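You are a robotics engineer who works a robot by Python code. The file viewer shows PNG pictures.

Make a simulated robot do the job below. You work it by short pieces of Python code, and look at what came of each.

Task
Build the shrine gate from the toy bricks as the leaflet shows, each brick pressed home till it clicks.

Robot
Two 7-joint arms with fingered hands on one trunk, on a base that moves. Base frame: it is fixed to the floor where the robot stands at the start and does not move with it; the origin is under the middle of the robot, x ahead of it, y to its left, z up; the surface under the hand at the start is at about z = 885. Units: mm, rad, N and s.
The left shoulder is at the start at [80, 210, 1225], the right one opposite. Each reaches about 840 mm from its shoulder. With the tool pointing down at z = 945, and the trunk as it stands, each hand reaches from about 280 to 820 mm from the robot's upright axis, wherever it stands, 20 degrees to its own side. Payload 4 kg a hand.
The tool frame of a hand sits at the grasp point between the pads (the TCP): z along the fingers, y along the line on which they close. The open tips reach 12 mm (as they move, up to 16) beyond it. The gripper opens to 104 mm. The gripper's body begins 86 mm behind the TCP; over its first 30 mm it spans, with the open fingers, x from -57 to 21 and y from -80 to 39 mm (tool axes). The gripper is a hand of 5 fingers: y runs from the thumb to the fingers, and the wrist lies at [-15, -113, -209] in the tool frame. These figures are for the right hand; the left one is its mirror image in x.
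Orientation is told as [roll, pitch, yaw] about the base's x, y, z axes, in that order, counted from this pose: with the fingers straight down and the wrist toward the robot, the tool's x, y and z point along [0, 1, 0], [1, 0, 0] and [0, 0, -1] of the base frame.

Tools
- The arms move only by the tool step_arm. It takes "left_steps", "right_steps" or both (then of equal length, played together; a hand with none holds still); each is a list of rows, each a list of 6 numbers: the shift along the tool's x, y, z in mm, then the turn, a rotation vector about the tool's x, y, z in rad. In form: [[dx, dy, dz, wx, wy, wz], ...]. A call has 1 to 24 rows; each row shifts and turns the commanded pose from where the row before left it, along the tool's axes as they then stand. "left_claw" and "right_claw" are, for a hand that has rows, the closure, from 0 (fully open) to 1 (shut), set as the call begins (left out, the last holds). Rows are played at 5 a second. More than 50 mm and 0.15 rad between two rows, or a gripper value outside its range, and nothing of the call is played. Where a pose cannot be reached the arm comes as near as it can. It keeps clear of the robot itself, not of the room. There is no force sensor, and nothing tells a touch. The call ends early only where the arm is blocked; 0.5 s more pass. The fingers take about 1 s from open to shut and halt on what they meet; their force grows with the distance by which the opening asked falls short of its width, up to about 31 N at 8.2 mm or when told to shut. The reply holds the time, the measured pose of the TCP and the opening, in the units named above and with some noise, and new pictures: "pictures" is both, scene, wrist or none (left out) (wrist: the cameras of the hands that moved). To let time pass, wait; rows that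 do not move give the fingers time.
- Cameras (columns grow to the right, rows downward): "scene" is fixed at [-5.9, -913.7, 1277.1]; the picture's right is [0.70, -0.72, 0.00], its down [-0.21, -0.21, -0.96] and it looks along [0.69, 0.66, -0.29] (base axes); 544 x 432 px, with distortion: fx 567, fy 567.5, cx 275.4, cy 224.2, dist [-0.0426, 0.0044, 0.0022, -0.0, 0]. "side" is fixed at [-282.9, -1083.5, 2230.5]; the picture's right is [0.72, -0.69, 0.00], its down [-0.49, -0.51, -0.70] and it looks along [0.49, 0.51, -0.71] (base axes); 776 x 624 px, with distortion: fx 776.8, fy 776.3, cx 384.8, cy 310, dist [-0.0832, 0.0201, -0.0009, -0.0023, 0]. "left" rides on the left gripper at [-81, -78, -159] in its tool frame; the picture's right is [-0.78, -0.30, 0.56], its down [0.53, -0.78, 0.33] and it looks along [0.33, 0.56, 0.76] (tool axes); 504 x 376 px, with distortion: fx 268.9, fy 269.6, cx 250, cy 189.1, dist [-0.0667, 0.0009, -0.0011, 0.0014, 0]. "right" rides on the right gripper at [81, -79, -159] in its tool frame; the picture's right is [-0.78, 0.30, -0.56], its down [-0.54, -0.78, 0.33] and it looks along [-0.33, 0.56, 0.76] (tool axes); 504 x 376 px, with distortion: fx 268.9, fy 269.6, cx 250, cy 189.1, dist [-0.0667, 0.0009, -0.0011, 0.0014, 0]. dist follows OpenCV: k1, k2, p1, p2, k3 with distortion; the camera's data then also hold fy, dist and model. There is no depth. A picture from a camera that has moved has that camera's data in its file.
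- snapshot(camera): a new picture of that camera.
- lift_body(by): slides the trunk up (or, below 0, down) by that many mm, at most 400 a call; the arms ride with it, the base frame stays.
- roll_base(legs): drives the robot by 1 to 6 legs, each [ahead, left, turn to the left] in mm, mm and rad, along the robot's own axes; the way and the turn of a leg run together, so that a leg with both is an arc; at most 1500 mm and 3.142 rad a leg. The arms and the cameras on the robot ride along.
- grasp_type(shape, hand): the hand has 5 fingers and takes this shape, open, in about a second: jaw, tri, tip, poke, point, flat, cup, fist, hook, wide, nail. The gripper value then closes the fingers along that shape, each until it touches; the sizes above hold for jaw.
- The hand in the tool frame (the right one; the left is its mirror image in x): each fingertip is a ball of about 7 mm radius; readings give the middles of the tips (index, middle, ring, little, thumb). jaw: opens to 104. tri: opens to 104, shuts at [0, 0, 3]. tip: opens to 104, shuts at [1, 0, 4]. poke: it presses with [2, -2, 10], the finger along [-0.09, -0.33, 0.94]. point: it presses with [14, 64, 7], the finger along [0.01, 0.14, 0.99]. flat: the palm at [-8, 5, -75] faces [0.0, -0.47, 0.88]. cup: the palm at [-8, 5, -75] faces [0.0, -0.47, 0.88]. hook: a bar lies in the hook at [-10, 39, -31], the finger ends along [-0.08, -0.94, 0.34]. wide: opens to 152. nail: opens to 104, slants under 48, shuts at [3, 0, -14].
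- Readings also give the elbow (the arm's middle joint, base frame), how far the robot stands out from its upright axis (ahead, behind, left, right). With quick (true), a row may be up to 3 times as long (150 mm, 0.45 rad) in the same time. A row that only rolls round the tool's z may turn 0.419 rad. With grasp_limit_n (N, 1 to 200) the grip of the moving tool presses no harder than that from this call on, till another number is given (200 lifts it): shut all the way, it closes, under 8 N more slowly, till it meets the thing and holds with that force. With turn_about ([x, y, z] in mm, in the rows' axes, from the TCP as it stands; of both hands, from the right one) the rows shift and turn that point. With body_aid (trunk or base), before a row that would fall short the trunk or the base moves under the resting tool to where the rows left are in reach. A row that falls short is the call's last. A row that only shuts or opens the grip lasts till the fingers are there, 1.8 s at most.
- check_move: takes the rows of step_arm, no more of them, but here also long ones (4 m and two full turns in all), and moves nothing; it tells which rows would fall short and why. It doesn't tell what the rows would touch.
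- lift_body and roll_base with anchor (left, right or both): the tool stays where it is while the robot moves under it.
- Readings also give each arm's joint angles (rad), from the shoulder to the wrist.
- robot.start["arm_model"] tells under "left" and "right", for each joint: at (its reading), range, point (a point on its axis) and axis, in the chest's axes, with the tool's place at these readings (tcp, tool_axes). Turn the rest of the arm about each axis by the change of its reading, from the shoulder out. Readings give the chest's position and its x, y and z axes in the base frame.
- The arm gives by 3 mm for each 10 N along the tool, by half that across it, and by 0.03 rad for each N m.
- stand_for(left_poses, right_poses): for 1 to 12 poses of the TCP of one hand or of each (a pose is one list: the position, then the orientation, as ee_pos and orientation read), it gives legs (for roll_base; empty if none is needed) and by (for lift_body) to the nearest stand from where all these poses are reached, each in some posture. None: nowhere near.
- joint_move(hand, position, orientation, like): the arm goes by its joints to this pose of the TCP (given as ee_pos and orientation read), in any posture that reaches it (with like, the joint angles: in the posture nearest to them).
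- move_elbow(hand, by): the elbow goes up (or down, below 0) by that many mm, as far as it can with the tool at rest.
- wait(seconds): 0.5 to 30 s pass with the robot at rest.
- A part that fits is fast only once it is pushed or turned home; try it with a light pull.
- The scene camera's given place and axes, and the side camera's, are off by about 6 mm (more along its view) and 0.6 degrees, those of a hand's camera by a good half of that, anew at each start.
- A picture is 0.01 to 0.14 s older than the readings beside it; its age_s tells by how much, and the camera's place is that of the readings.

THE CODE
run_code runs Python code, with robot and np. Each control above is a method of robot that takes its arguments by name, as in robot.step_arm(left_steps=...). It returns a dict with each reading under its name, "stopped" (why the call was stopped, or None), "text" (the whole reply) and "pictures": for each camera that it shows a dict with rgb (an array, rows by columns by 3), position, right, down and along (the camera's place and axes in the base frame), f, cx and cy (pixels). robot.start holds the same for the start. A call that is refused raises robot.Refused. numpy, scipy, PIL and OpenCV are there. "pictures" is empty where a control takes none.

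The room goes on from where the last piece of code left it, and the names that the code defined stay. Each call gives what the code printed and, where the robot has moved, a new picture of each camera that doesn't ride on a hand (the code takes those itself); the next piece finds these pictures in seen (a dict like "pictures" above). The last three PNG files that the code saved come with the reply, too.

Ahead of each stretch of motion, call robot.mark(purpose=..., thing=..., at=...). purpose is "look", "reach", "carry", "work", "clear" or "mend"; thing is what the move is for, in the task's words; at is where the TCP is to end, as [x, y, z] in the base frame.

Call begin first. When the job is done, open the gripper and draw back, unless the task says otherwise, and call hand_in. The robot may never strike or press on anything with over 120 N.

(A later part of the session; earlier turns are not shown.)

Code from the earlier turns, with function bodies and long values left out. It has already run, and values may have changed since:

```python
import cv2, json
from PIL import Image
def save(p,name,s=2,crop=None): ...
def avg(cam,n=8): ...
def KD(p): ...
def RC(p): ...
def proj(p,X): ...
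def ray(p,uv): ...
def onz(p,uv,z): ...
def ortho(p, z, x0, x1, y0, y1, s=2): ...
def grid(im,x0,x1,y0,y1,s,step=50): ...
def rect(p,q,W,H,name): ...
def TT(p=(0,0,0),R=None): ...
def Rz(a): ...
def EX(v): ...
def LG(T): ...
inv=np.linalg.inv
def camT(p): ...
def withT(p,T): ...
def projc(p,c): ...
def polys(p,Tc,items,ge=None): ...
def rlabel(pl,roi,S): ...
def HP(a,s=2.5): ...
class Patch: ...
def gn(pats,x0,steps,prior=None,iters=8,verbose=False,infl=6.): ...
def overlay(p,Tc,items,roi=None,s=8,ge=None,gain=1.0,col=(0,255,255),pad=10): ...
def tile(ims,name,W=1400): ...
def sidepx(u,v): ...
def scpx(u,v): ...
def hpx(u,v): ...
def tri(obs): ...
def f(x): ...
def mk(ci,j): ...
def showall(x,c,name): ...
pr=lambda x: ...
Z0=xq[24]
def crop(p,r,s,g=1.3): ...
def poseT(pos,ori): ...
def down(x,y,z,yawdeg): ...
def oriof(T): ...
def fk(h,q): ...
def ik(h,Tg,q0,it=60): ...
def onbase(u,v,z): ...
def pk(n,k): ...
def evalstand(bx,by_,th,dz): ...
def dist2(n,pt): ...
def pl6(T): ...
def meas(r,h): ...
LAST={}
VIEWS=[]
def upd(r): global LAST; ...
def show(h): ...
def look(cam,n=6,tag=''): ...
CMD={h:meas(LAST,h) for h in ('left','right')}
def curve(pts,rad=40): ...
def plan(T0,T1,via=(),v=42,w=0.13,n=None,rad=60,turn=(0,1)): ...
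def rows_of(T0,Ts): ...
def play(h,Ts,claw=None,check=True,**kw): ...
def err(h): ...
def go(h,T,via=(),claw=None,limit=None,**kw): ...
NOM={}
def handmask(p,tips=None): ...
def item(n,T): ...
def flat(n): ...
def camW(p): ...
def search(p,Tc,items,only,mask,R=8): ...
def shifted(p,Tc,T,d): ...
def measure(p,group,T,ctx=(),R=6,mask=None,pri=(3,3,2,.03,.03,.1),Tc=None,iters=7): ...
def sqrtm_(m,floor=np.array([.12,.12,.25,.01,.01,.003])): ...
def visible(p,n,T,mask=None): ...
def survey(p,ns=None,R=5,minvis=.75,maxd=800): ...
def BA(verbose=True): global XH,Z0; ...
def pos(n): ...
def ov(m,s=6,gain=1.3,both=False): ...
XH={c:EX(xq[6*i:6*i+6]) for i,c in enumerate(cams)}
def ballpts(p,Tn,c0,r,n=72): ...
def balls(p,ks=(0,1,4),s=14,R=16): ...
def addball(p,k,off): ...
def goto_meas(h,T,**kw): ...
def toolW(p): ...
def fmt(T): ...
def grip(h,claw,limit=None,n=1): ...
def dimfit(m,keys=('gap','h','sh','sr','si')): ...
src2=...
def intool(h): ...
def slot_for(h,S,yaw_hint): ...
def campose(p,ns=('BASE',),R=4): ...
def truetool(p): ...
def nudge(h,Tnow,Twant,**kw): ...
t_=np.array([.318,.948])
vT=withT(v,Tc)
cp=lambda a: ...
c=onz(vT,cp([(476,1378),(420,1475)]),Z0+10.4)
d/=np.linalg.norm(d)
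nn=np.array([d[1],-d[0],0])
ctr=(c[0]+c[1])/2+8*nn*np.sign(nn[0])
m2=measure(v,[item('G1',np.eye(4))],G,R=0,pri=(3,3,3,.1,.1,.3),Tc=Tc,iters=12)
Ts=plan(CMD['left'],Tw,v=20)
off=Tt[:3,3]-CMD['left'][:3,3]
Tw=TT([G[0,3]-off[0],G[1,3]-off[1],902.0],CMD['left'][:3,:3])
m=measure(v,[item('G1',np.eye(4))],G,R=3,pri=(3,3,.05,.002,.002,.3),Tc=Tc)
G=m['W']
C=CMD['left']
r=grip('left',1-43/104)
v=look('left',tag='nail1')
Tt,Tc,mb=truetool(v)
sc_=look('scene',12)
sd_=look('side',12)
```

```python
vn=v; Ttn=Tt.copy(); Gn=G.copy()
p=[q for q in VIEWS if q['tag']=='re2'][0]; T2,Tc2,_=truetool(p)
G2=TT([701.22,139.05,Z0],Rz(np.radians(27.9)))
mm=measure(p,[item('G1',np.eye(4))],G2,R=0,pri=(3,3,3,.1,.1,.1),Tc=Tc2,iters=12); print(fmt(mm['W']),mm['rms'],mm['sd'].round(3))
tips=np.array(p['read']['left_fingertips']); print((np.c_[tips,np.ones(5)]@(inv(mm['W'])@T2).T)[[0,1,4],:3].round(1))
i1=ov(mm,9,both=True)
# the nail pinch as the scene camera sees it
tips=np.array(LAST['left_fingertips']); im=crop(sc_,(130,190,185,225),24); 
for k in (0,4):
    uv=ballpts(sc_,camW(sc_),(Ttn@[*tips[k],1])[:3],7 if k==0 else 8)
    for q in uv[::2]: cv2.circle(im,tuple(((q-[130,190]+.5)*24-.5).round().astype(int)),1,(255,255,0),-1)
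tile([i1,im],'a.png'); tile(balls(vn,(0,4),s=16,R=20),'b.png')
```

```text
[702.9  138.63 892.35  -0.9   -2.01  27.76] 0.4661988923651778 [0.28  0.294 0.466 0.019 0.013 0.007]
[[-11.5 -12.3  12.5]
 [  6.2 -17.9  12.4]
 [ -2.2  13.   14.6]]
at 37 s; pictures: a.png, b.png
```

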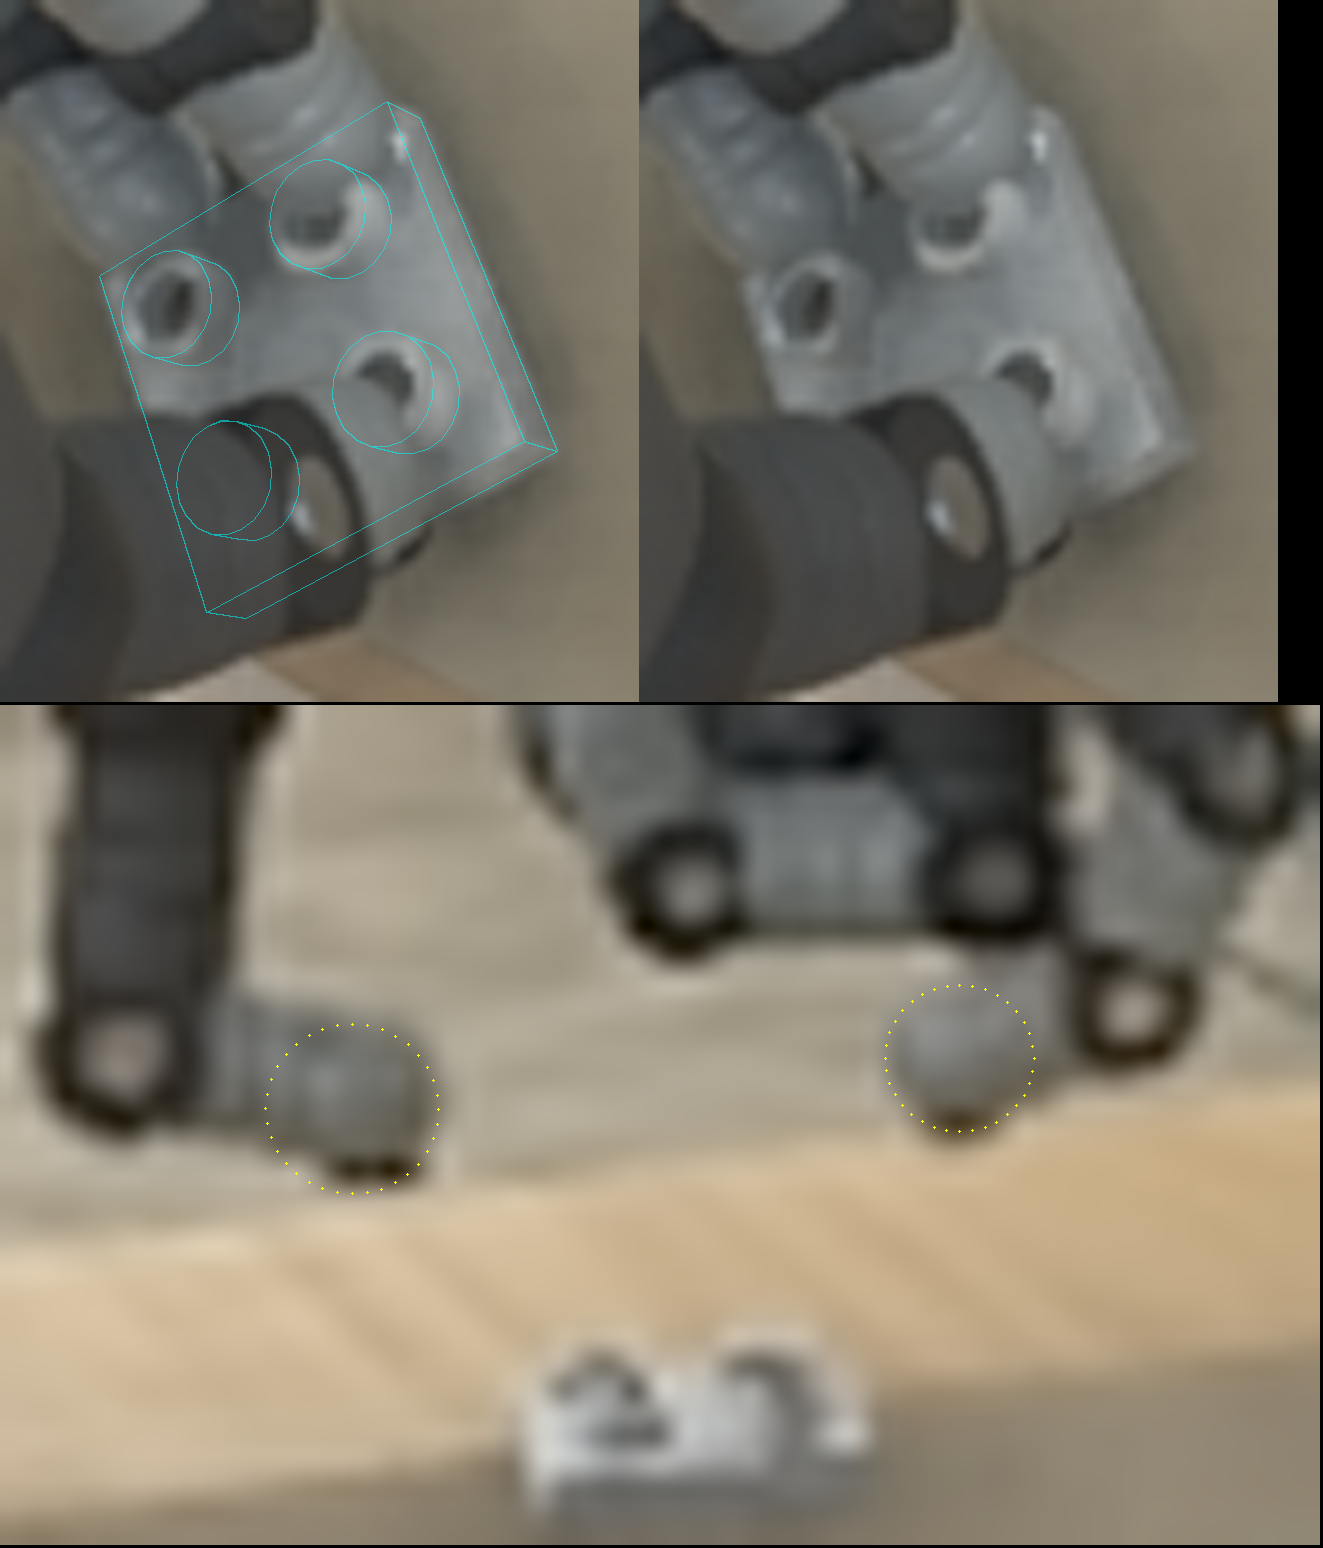

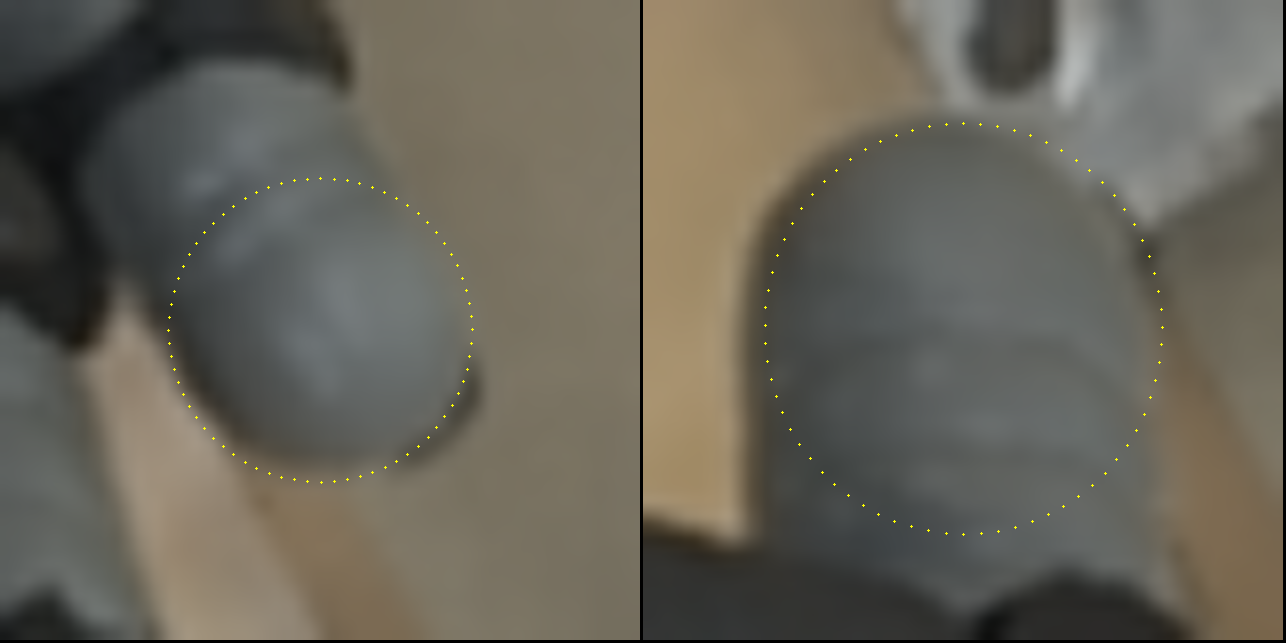

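```python
G=Gn; off=Ttn[:3,3]-CMD['left'][:3,3]; C=CMD['left']
pw=G[:3,3]-C[:3,:3]@[-1.6,-0.6,0]
Tw=TT([pw[0]-off[0],pw[1]-off[1],887.5],C[:3,:3])
r=go('left',Tw,via=[[Tw[0,3],Tw[1,3],905]],v=12,rad=8); print(r['left_fingertips'])
v1=look('left',tag='nail2'); Tt,Tc,mb=truetool(v1); print('true',fmt(Tt),'cmd',fmt(CMD['left']))
r=grip('left',1.0,5)
v=look('left',tag='nail3'); Tt,Tc,mb=truetool(v); print('true',fmt(Tt),'cmd',fmt(CMD['left']))
tile([crop(v1,(190,160,310,300),5),crop(v,(190,160,310,300),5)],'a.png',1450)
```

```text
left [689.4, 149.2, 888.0] [ -0.23   0.   -29.85] w 42.9 t 38.2
  meas-cmd [ 1.34 -0.75  0.5  -0.2   0.11 -0.06]
[[-1.2, 27.3, -13.9], [8.3, -4.1, -45.9], [24.9, -6.5, -55.3], [37.3, -7.0, -61.0], [-1.5, -29.9, -15.1]]
true [ 688.36  150.2   888.47 -179.79    0.24   60.35] cmd [ 688.06  149.95  887.5  -180.      0.     60.21]
left [689.9, 149.7, 888.3] [ -0.11  -0.11 -29.74] w 31.5 t 38.9
  tips [[-1.6, 20.7, -14.1], [8.3, -4.1, -45.9]] [-1.7, -24.7, -14.9] err [ 1.84 -0.25  0.8  -0.16 -0.04  0.05]
true [ 688.81  150.34  888.75 -179.96    0.17   60.43] cmd [ 688.06  149.95  887.5  -180.      0.     60.21]
at 39 s; pictures: scene, side, a.png
```

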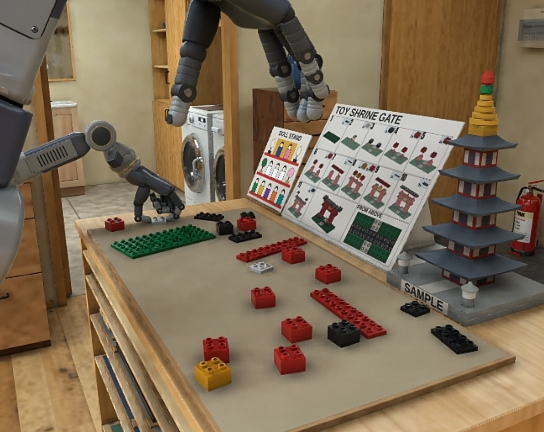

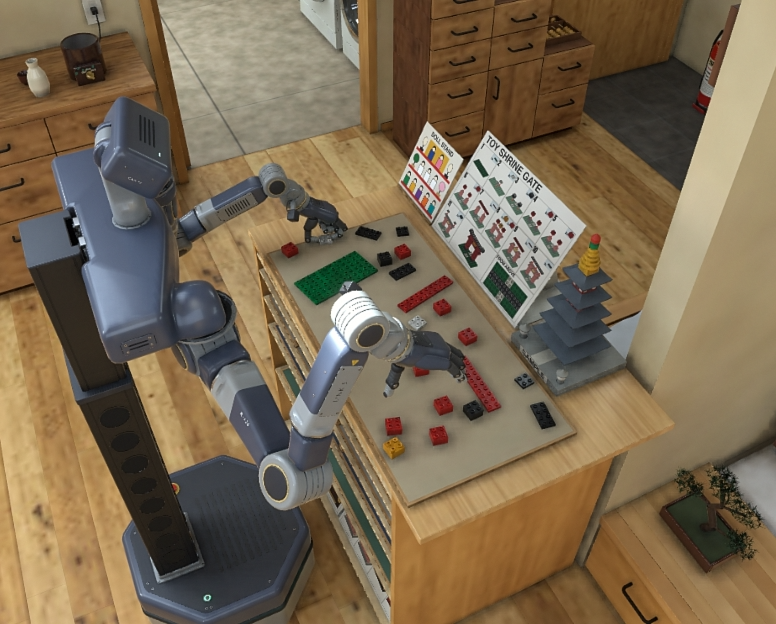

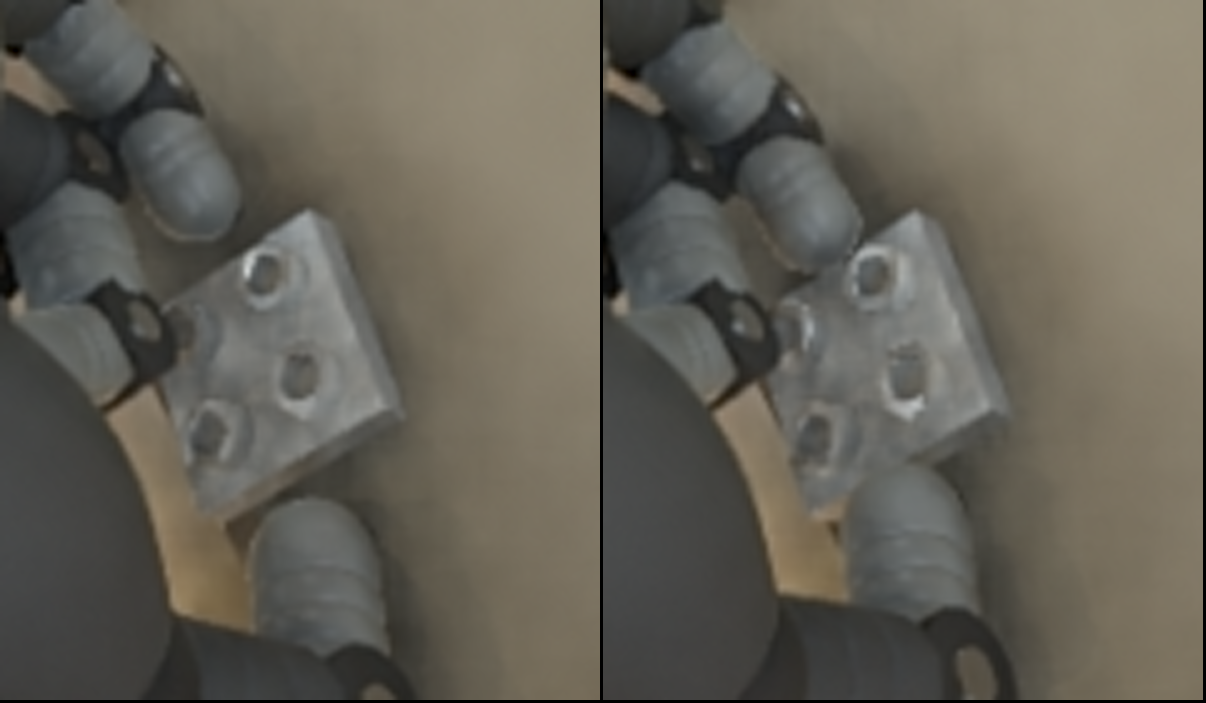

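```python
C=CMD['left']
r=play('left',[TT(C[:3,3]+[0,0,z],C[:3,:3]) for z in (4,12,20,28)]); show('left'); print(r['left_fingertips'])
v=look('left',tag='nail4'); sc_=look('scene',8)
tile([crop(v,(190,160,310,300),5),crop(sc_,(125,175,200,235),10)],'a.png',1450)
```

```text
left [686.9, 150.8, 916.2] [ -0.23   0.   -29.74] w 13.3 t 40.2
[[-4.2, 5.0, -13.7], [9.9, -3.6, -47.7], [24.8, -7.0, -55.5], [36.2, -7.8, -63.5], [-1.3, -23.8, -15.4]]
at 41 s; pictures: scene, side, a.png
```

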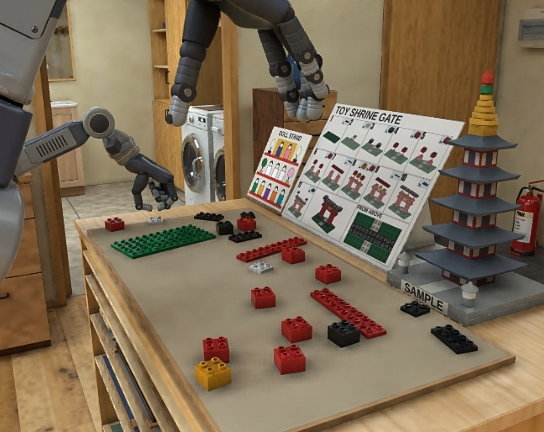

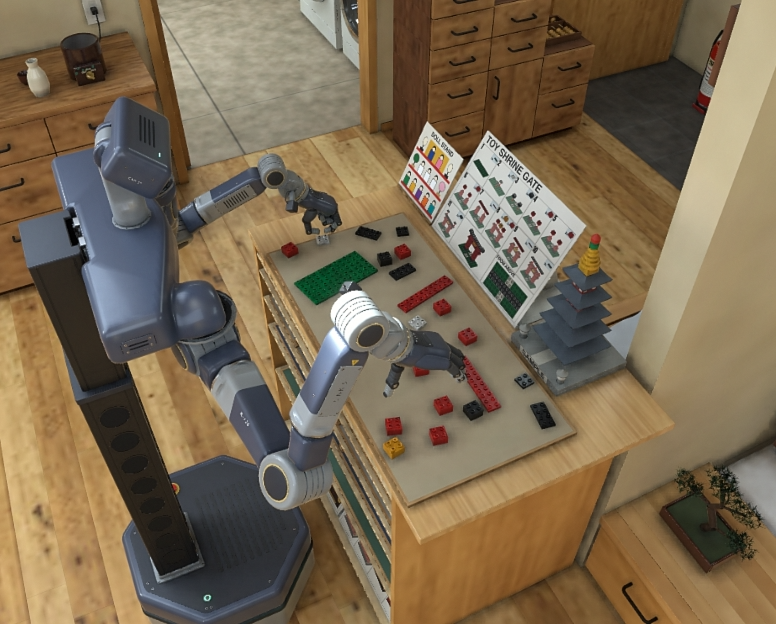

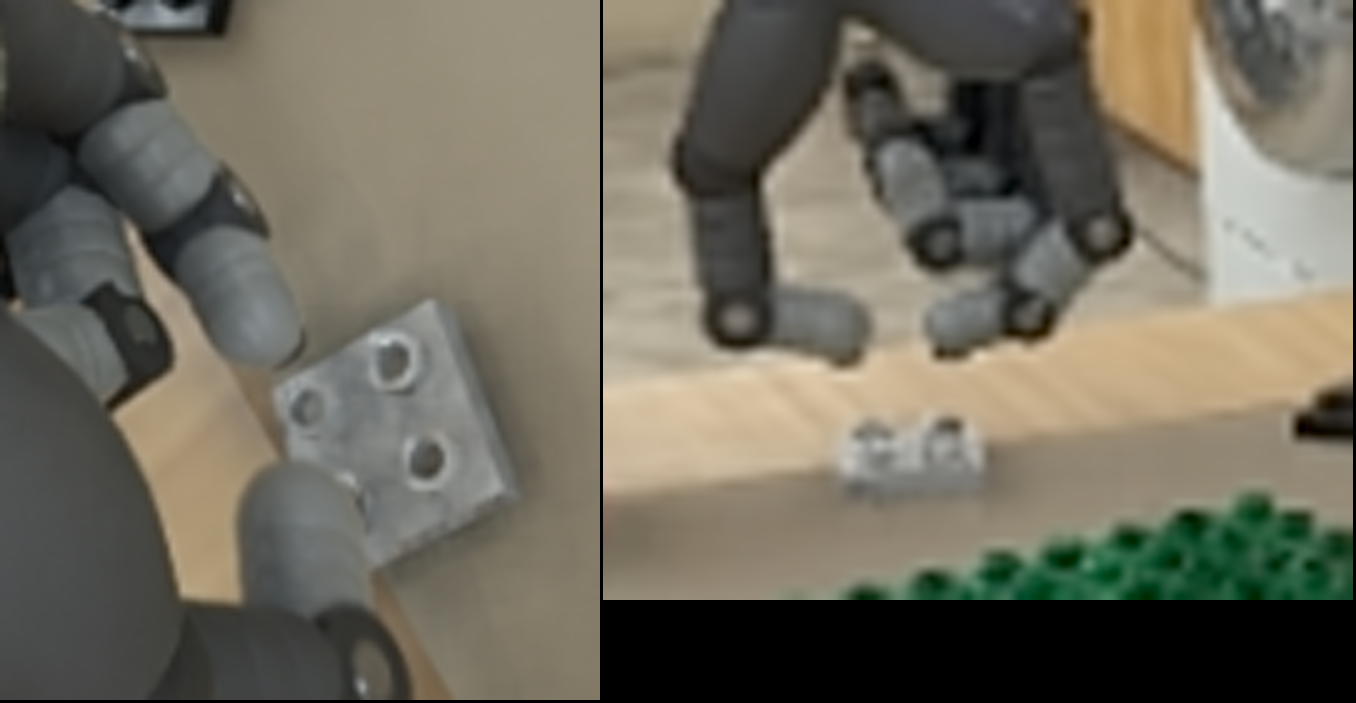

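```python
def handmask(p,tips=None):
    h=p['cam']; m=np.zeros(p['rgb'].shape[:2],np.uint8)
    if h not in ('left','right'): return m
    nail=p['read'][h+'_shape']=='nail'; sg=1 if h=='left' else -1
    poly=np.array([(0,598),(40,580),(240,432),(345,352),(400,340),(450,345),(485,420),(490,545),(540,580 if not nail else 620),(588 if not nail else 560,665),(590 if not nail else 570,750),(550,785),(470,770),(385,715),(330,810),(250,915),(245,945),(0,945)],float)/2.5
    if h=='right': poly=np.c_[504-poly[:,0],poly[:,1]+5]; poly[-2:,1]=380; poly[:2,1]+=15
    cv2.fillPoly(m,[np.round(poly).astype(np.int32)],1)
    tips=np.array(p['read'][h+'_fingertips'] if tips is None else tips); Ti=inv(NOM[h]@XH[h])
    def cap(a,b,ra,rb):
        for t in np.linspace(0,1,14):
            X=(1-t)*np.array(a,float)+t*np.array(b,float); c=Ti[:3,:3]@X+Ti[:3,3]; uv=projc(p,c)
            cv2.circle(m,tuple(np.round(uv*8).astype(int)),int(8*(p['f']*((1-t)*ra+t*rb)/c[2]+1.0)),1,-1,8,3)
    for k in (0,1):
        t=tips[k]; y=t[1]
        if t[2]<-30:   # curled
            d=t+[0,10,15]; cap(t,d,7.5,9.5); cap(d,d+[0,26,0],9.5,10); cap(d+[0,26,0],[t[0],33,-78],10,12); continue
        if nail and t[2]<-6: d=t+[-1*sg,16,-7]; e=d+[-3*sg,14,-18]
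        else: d=np.array([t[0],y+(60-y)*.22+1,t[2]-16]); e=np.array([t[0],y+(55-y)*.42+1,-38])
        cap(t,d,7.3,9.5); cap(d,e,9.5,11); cap(e,[t[0],33,-78],11,12)
    t=tips[4]; y=t[1]
    if nail and t[2]<-6: d=t+[0,-22,-6]; e=d+[0,-2,-32]
    else: d=np.array([t[0],y-(60+y)*.27+2,t[2]-20]); e=np.array([t[0],y-(50+y)*.55,-52])
    cap(t,d,8.3,10.5); cap(d,e,10.5,12)
    return m
src2=src2[:src2.index('def handmask')]+src2[src2.index('def item('):]
G=Gn; ims=[]
for p in [q for q in VIEWS if q['tag'] in('nail1','nail2','nail3','nail4')]:
    Tt,Tc,mb=truetool(p)
    m=measure(p,[item('G1',np.eye(4))],G,R=7,pri=(3,3,3,.1,.1,.1),Tc=Tc,iters=10); 
    tips=np.array(p['read']['left_fingertips'])
    print(p['tag'],fmt(m['W']),round(m['rms'],2),'tool',fmt(inv(Tt)@m['W'])[:3],'tips in plate',(np.c_[tips,np.ones(5)]@(inv(m['W'])@Tt).T)[[0,4],:3].round(1).tolist())
    ims+=balls(p,(0,4),s=9,R=19)
tile(ims,'a.png'); G=m['W']
o=crop(p,(150,120,350,340),4); mm=cv2.resize(handmask(p)[120:340,150:350],None,fx=4,fy=4,interpolation=cv2.INTER_NEAREST); o[mm>0,0]=180; Image.fromarray(o).save('b.png')
print(robot.check_move(left_steps=[[0]*6])['text'])
```

```text
nail1 [687.35 149.06 894.83  -0.31  -0.39  60.35] 0.37 tool [-0.29 -0.08 25.69] tips in plate [[-0.8, -27.6, 39.6], [-0.4, 29.4, 39.3]]
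nail2 [687.8  149.08 894.25  -0.81  -0.22  59.65] 0.64 tool [-1.28  0.05 -5.78] tips in plate [[0.5, -27.4, 7.6], [-0.5, 29.8, 9.9]]
nail3 [686.36 148.65 895.52  -0.17   0.6   59.83] 0.69 tool [-2.7  -1.3  -6.76] tips in plate [[1.3, -22.0, 7.3], [0.7, 23.4, 8.2]]
nail4 [681.27 152.03 893.86  -1.29  -1.33  57.74] 0.44 tool [-1.45 -6.84 22.35] tips in plate [[-1.2, -12.9, 35.8], [0.4, 16.0, 38.2]]
every row is in reach
left fingertips at the last pose, as now bent (base frame): [[690.0, 145.0, 930.0], [689.0, 160.0, 963.0], [694.0, 176.0, 971.0], [700.0, 187.0, 978.0], [673.0, 157.0, 931.0]]
at 41 s; pictures: scene, side, a.png, b.png
```

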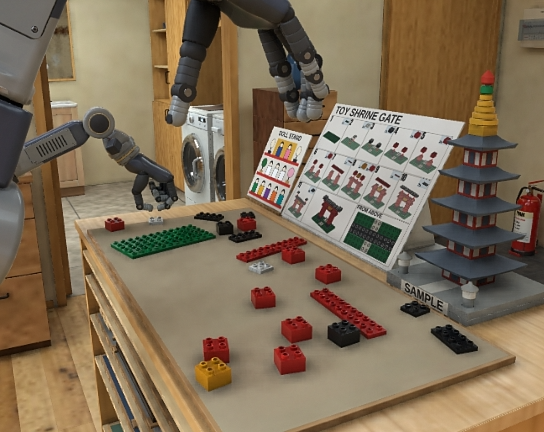

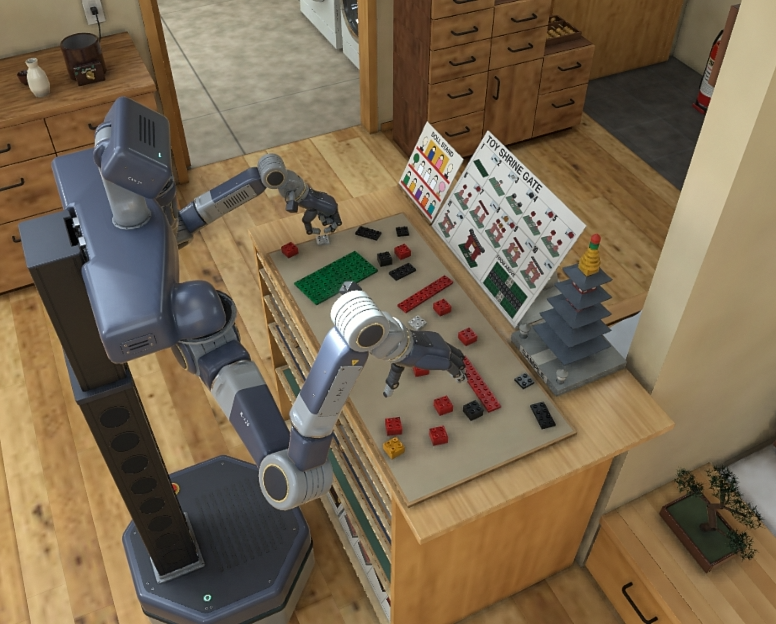

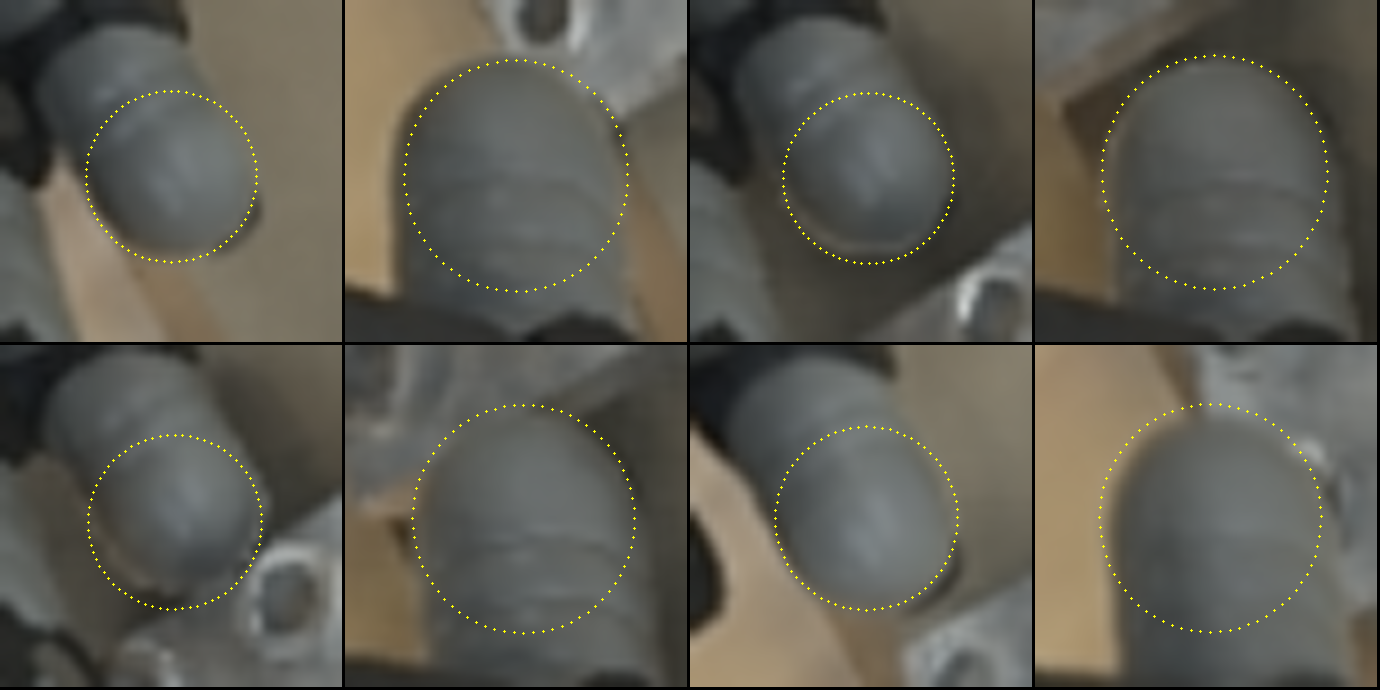

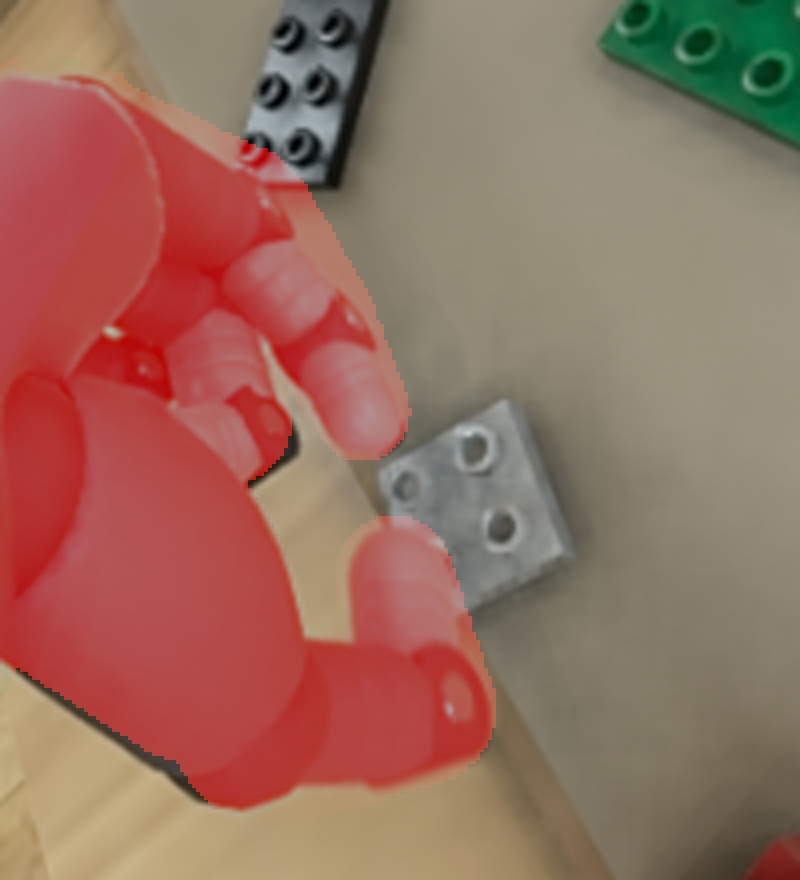

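```python
p=VIEWS[[q['tag'] for q in VIEWS].index('nail4')]; Tt,Tc,mb=truetool(p)
m=measure(p,[item('G1',np.eye(4))],TT([G[0,3],G[1,3],Z0],Rz(np.radians(fmt(G)[5]))),R=0,pri=(3,3,.05,.002,.002,.1),Tc=Tc); G=m['W']; print(fmt(G),fmt(Tt))
off=np.array([0.4,0.25,0]); C=CMD['left']; Rw=down(0,0,0,fmt(G)[5]-90-0.15)[:3,:3]
pw=G[:3,3]-Rw@[-1.4,-0.9,0]
Tw=TT([pw[0]-off[0],pw[1]-off[1],887.0],Rw)
Ts=[TT([*(C[:2,3]*(1-f)+Tw[:2,3]*f),z],Rw) for f,z in [(.3,915),(.7,914),(1,911),(1,904),(1,896),(1,890),(1,887)]]
r=play('left',Ts,claw=1-42/104); show('left'); print(r['left_fingertips'])
v1=look('left',tag='nail5'); Tt,Tc,mb=truetool(v1); print('true',fmt(Tt),'cmd',fmt(CMD['left']))
m=measure(v1,[item('G1',np.eye(4))],G,R=0,pri=(3,3,.05,.002,.002,.1),Tc=Tc); print('tool',fmt(inv(Tt)@m['W']))
r=grip('left',1.0,5,n=4)
v=look('left',tag='nail6'); Tt,Tc,mb=truetool(v); print('true',fmt(Tt),'cmd',fmt(CMD['left']))
m=measure(v,[item('G1',np.eye(4))],G,R=5,pri=(3,3,3,.1,.1,.1),Tc=Tc); print(fmt(m['W']),m['rms'],'tool',fmt(inv(Tt)@m['W']))
tile([crop(v1,(190,160,310,300),5),crop(v,(190,160,310,300),5),ov(m,7)],'a.png',1450)
```

```text
[680.5  151.79 894.7   -0.06  -0.04  57.65] [ 688.06  149.95  916.18 -179.79    0.23   60.37]
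left [681.9, 152.8, 888.8] [ -0.11   0.   -32.37] w 42.1 t 42.4
[[-1.3, 28.1, -14.7], [8.6, -4.3, -47.3], [24.6, -7.3, -55.1], [36.3, -8.7, -62.2], [-1.7, -29.7, -14.3]]
true [ 681.91  152.79  889.07 -179.75    0.13   57.82] cmd [681.61 152.23 887.   180.     0.    57.5 ]
tool [ -1.58  -0.73  -5.62 179.68   0.17   0.17]
left [680.9, 152.6, 889.7] [ -0.06   0.06 -32.54] w 21.4 t 44.3
  tips [[-4.1, 10.5, -14.3], [8.4, -2.3, -50.3]] [-2.4, -23.9, -16.2] err [-0.71  0.37  2.7  -0.02  0.08 -0.04]
true [ 681.57  152.91  890.52 -179.89    0.21   57.83] cmd [681.61 152.23 887.   180.     0.    57.5 ]
[678.62 154.15 894.51  -0.92  -1.52  59.62] 0.8977576095660855 tool [ -0.54  -3.16  -3.99 178.96   1.72  -1.79]
at 44 s; pictures: scene, side, a.png
```

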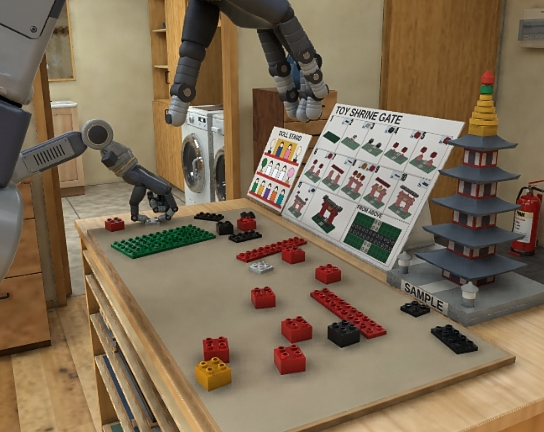

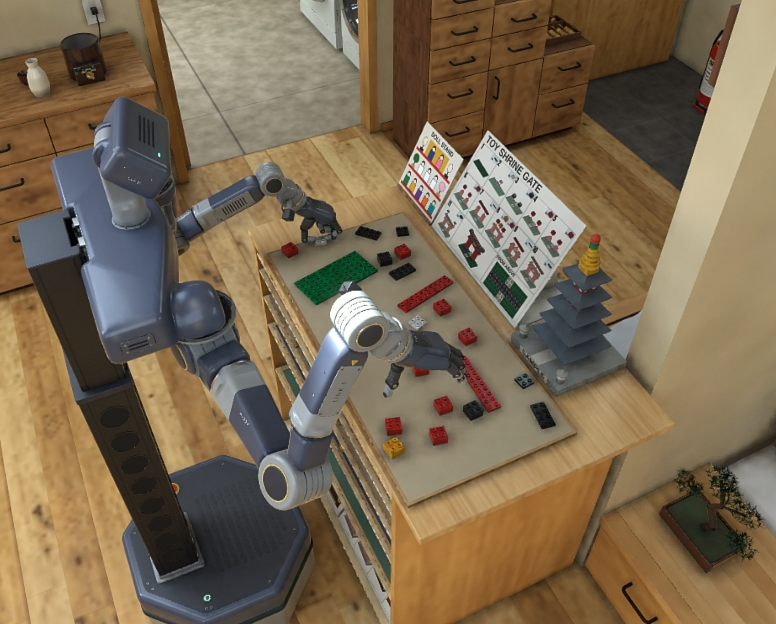

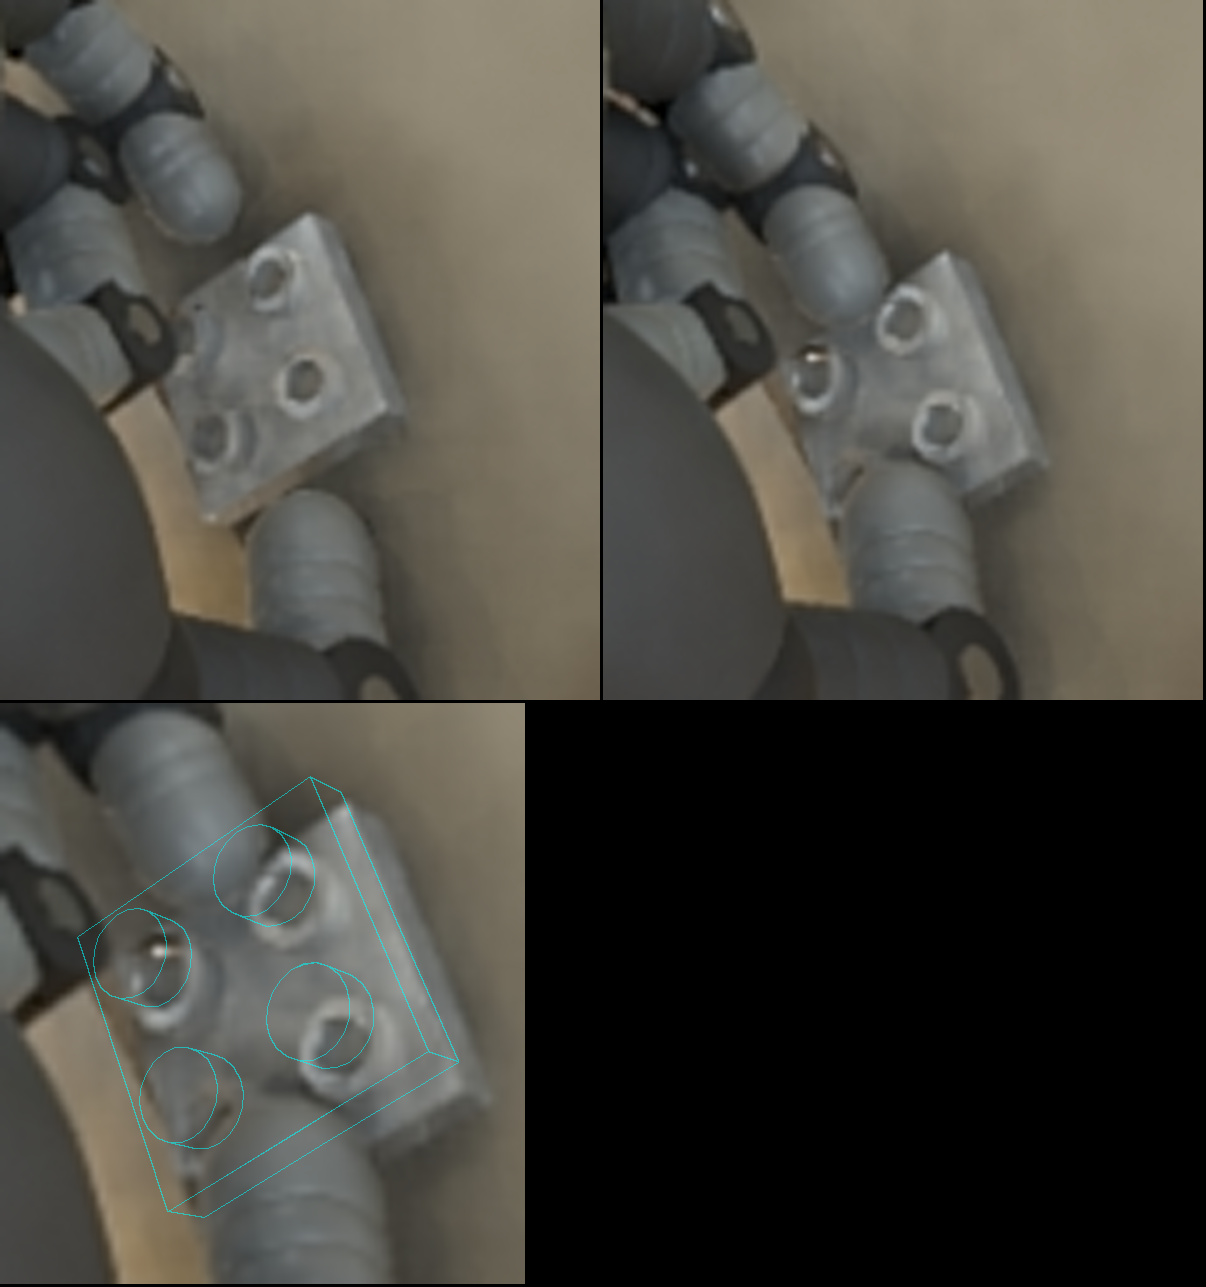

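```python
m=measure(v,[item('G1',np.eye(4))],G,R=12,pri=(3,3,3,.1,.1,.1),Tc=Tc,iters=12); print(fmt(m['W']),m['rms'],m['sd'].round(3),'tool',fmt(inv(Tt)@m['W']))
tips=np.array(LAST['left_fingertips']); print((np.c_[tips,np.ones(5)]@(inv(m['W'])@Tt).T)[[0,4],:3].round(1))
sc_=look('scene',16); sd_=look('side',16)
tile([ov(m,9,both=True)]+balls(v,(0,4),s=9,R=19),'a.png',1450)
o,im=overlay(sc_,camW(sc_),[item('G1',m['W'])],roi=[130,200,185,232],s=22); Image.fromarray(np.vstack([o,im])).save('b.png')
```

```text
[674.21 154.51 892.81  -1.29  -0.41  58.44] 0.6357765909220331 [0.388 0.378 0.628 0.011 0.009 0.007] tool [ -2.57  -7.08  -2.27 178.59   0.62  -0.61]
[[ -1.6 -17.9  11.6]
 [  0.5  16.5  14.3]]
at 44 s; pictures: a.png, b.png
```

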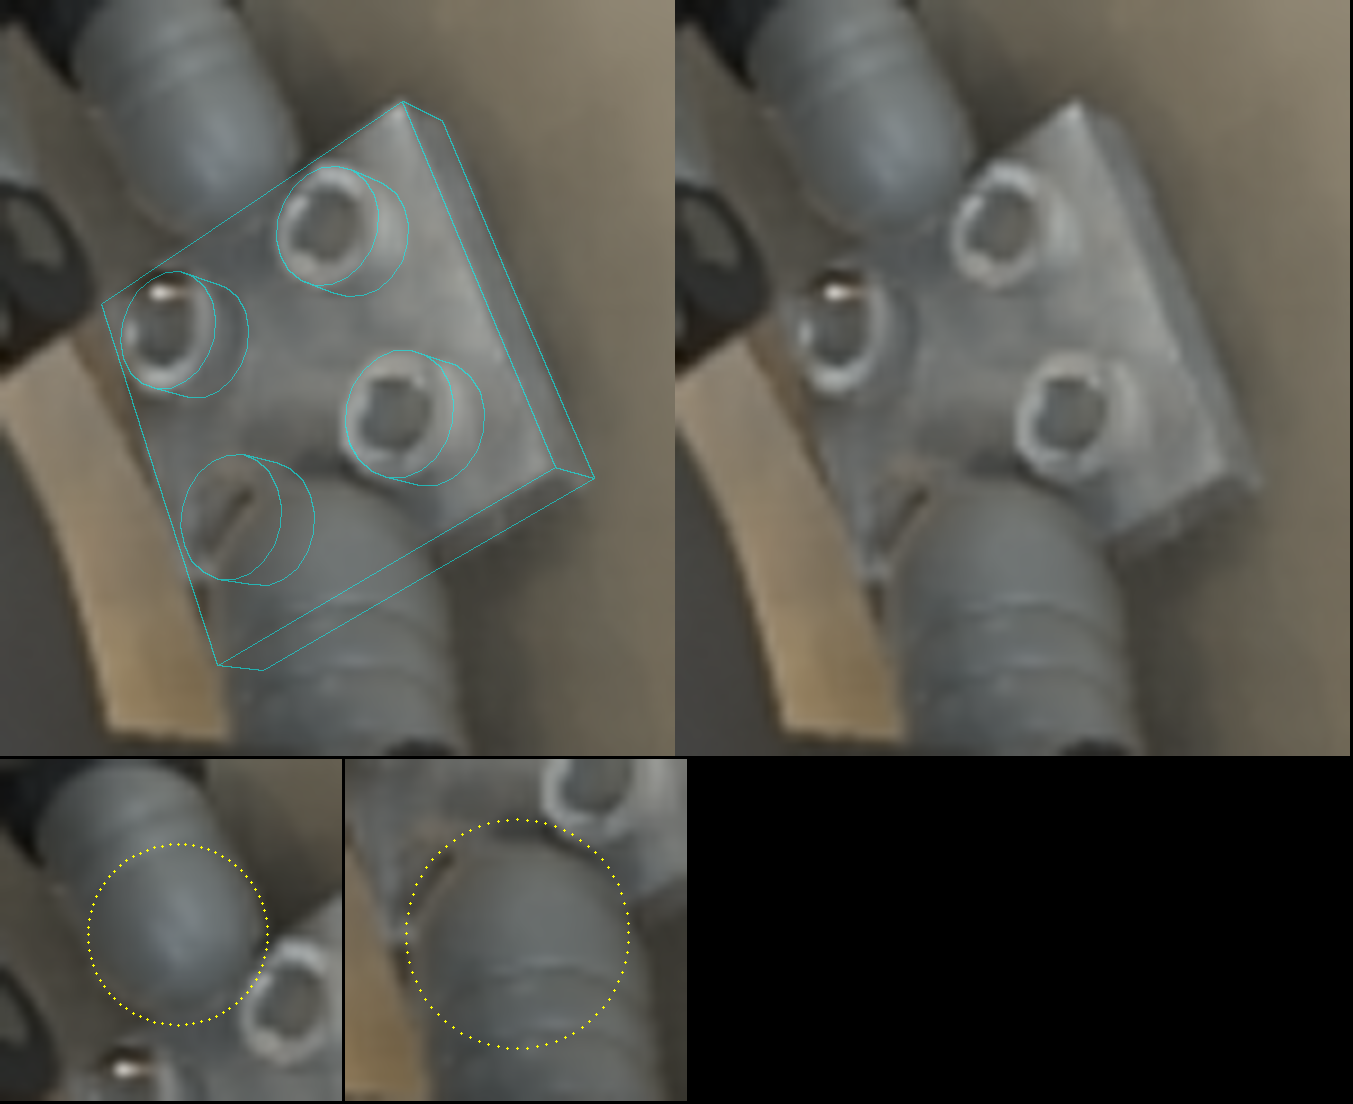

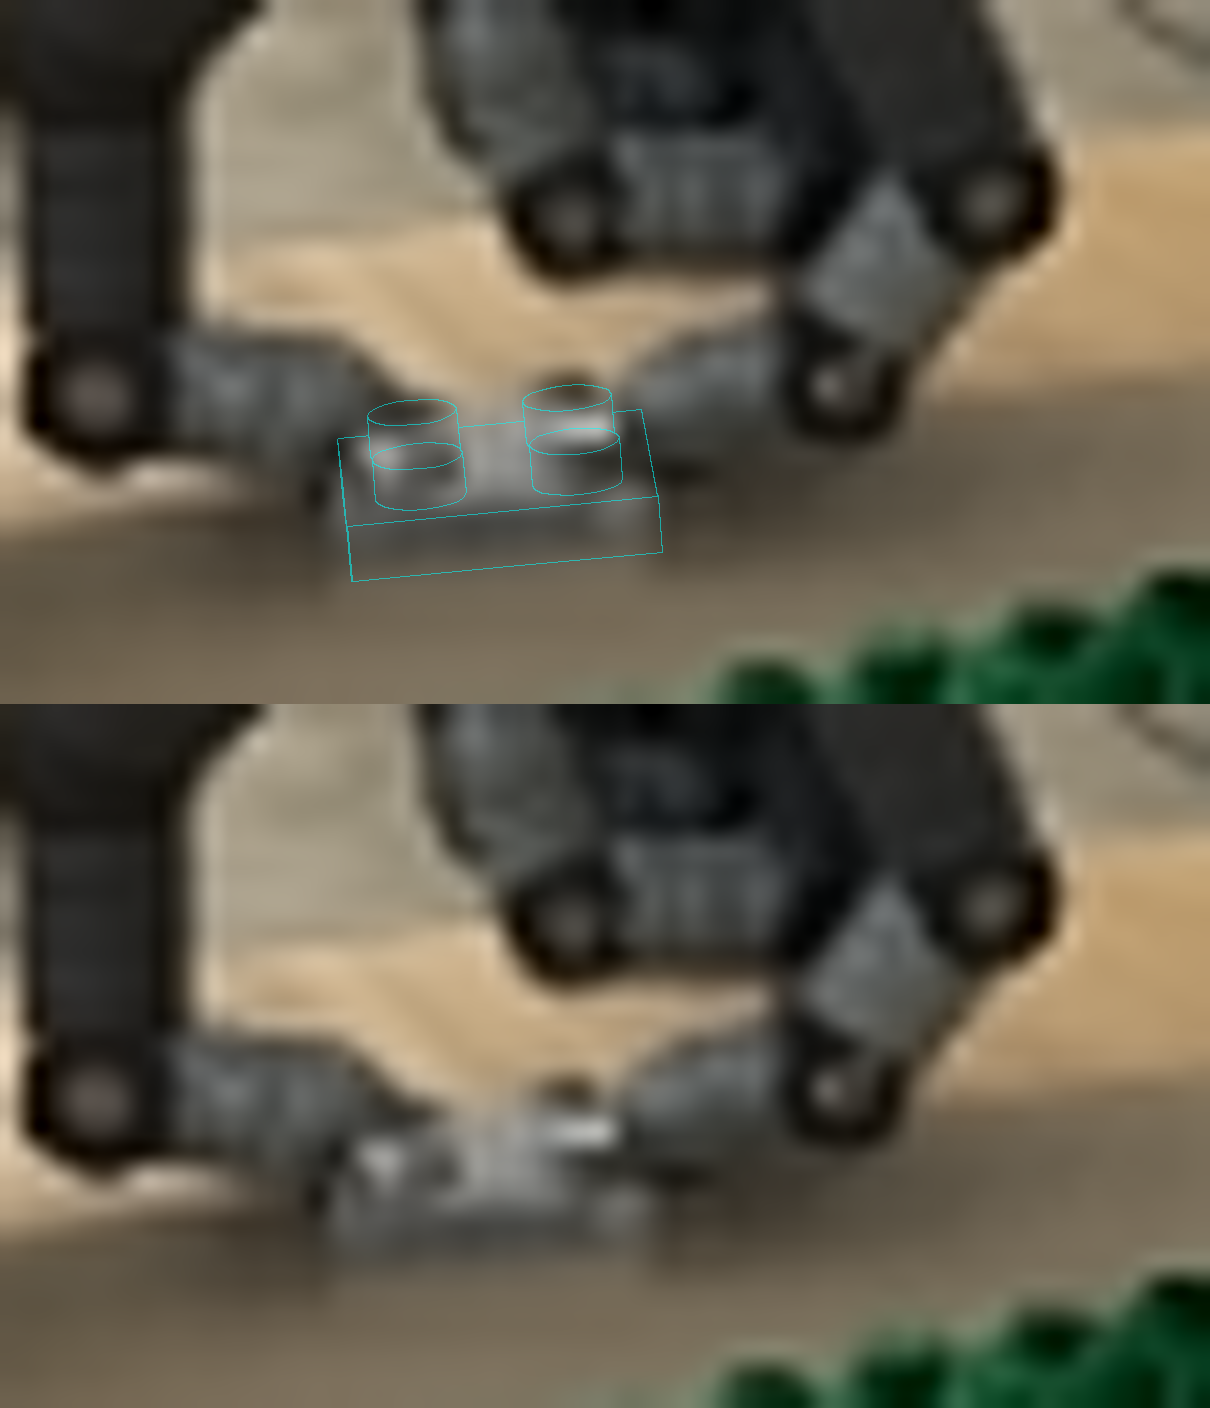

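```python
Mprev=m['M'].copy(); C=CMD['left']
r=play('left',[TT(C[:3,3]+[0,0,z],C[:3,:3]) for z in (3,7,13,20,27)]); show('left'); print(r['left_fingertips'])
v=look('left',tag='nail7'); sc_=look('scene',8)
tile([crop(v,(190,160,310,300),5),crop(sc_,(125,175,200,235),10)],'a.png',1450)
```

```text
left [681.0, 153.5, 916.1] [ -0.06   0.11 -32.31] w 0.0 t 45.8
[[-3.9, 3.4, -12.9], [9.2, -4.0, -47.2], [24.7, -6.8, -54.6], [35.1, -8.1, -62.5], [-3.2, -9.9, -15.3]]
at 46 s; pictures: scene, side, a.png
```

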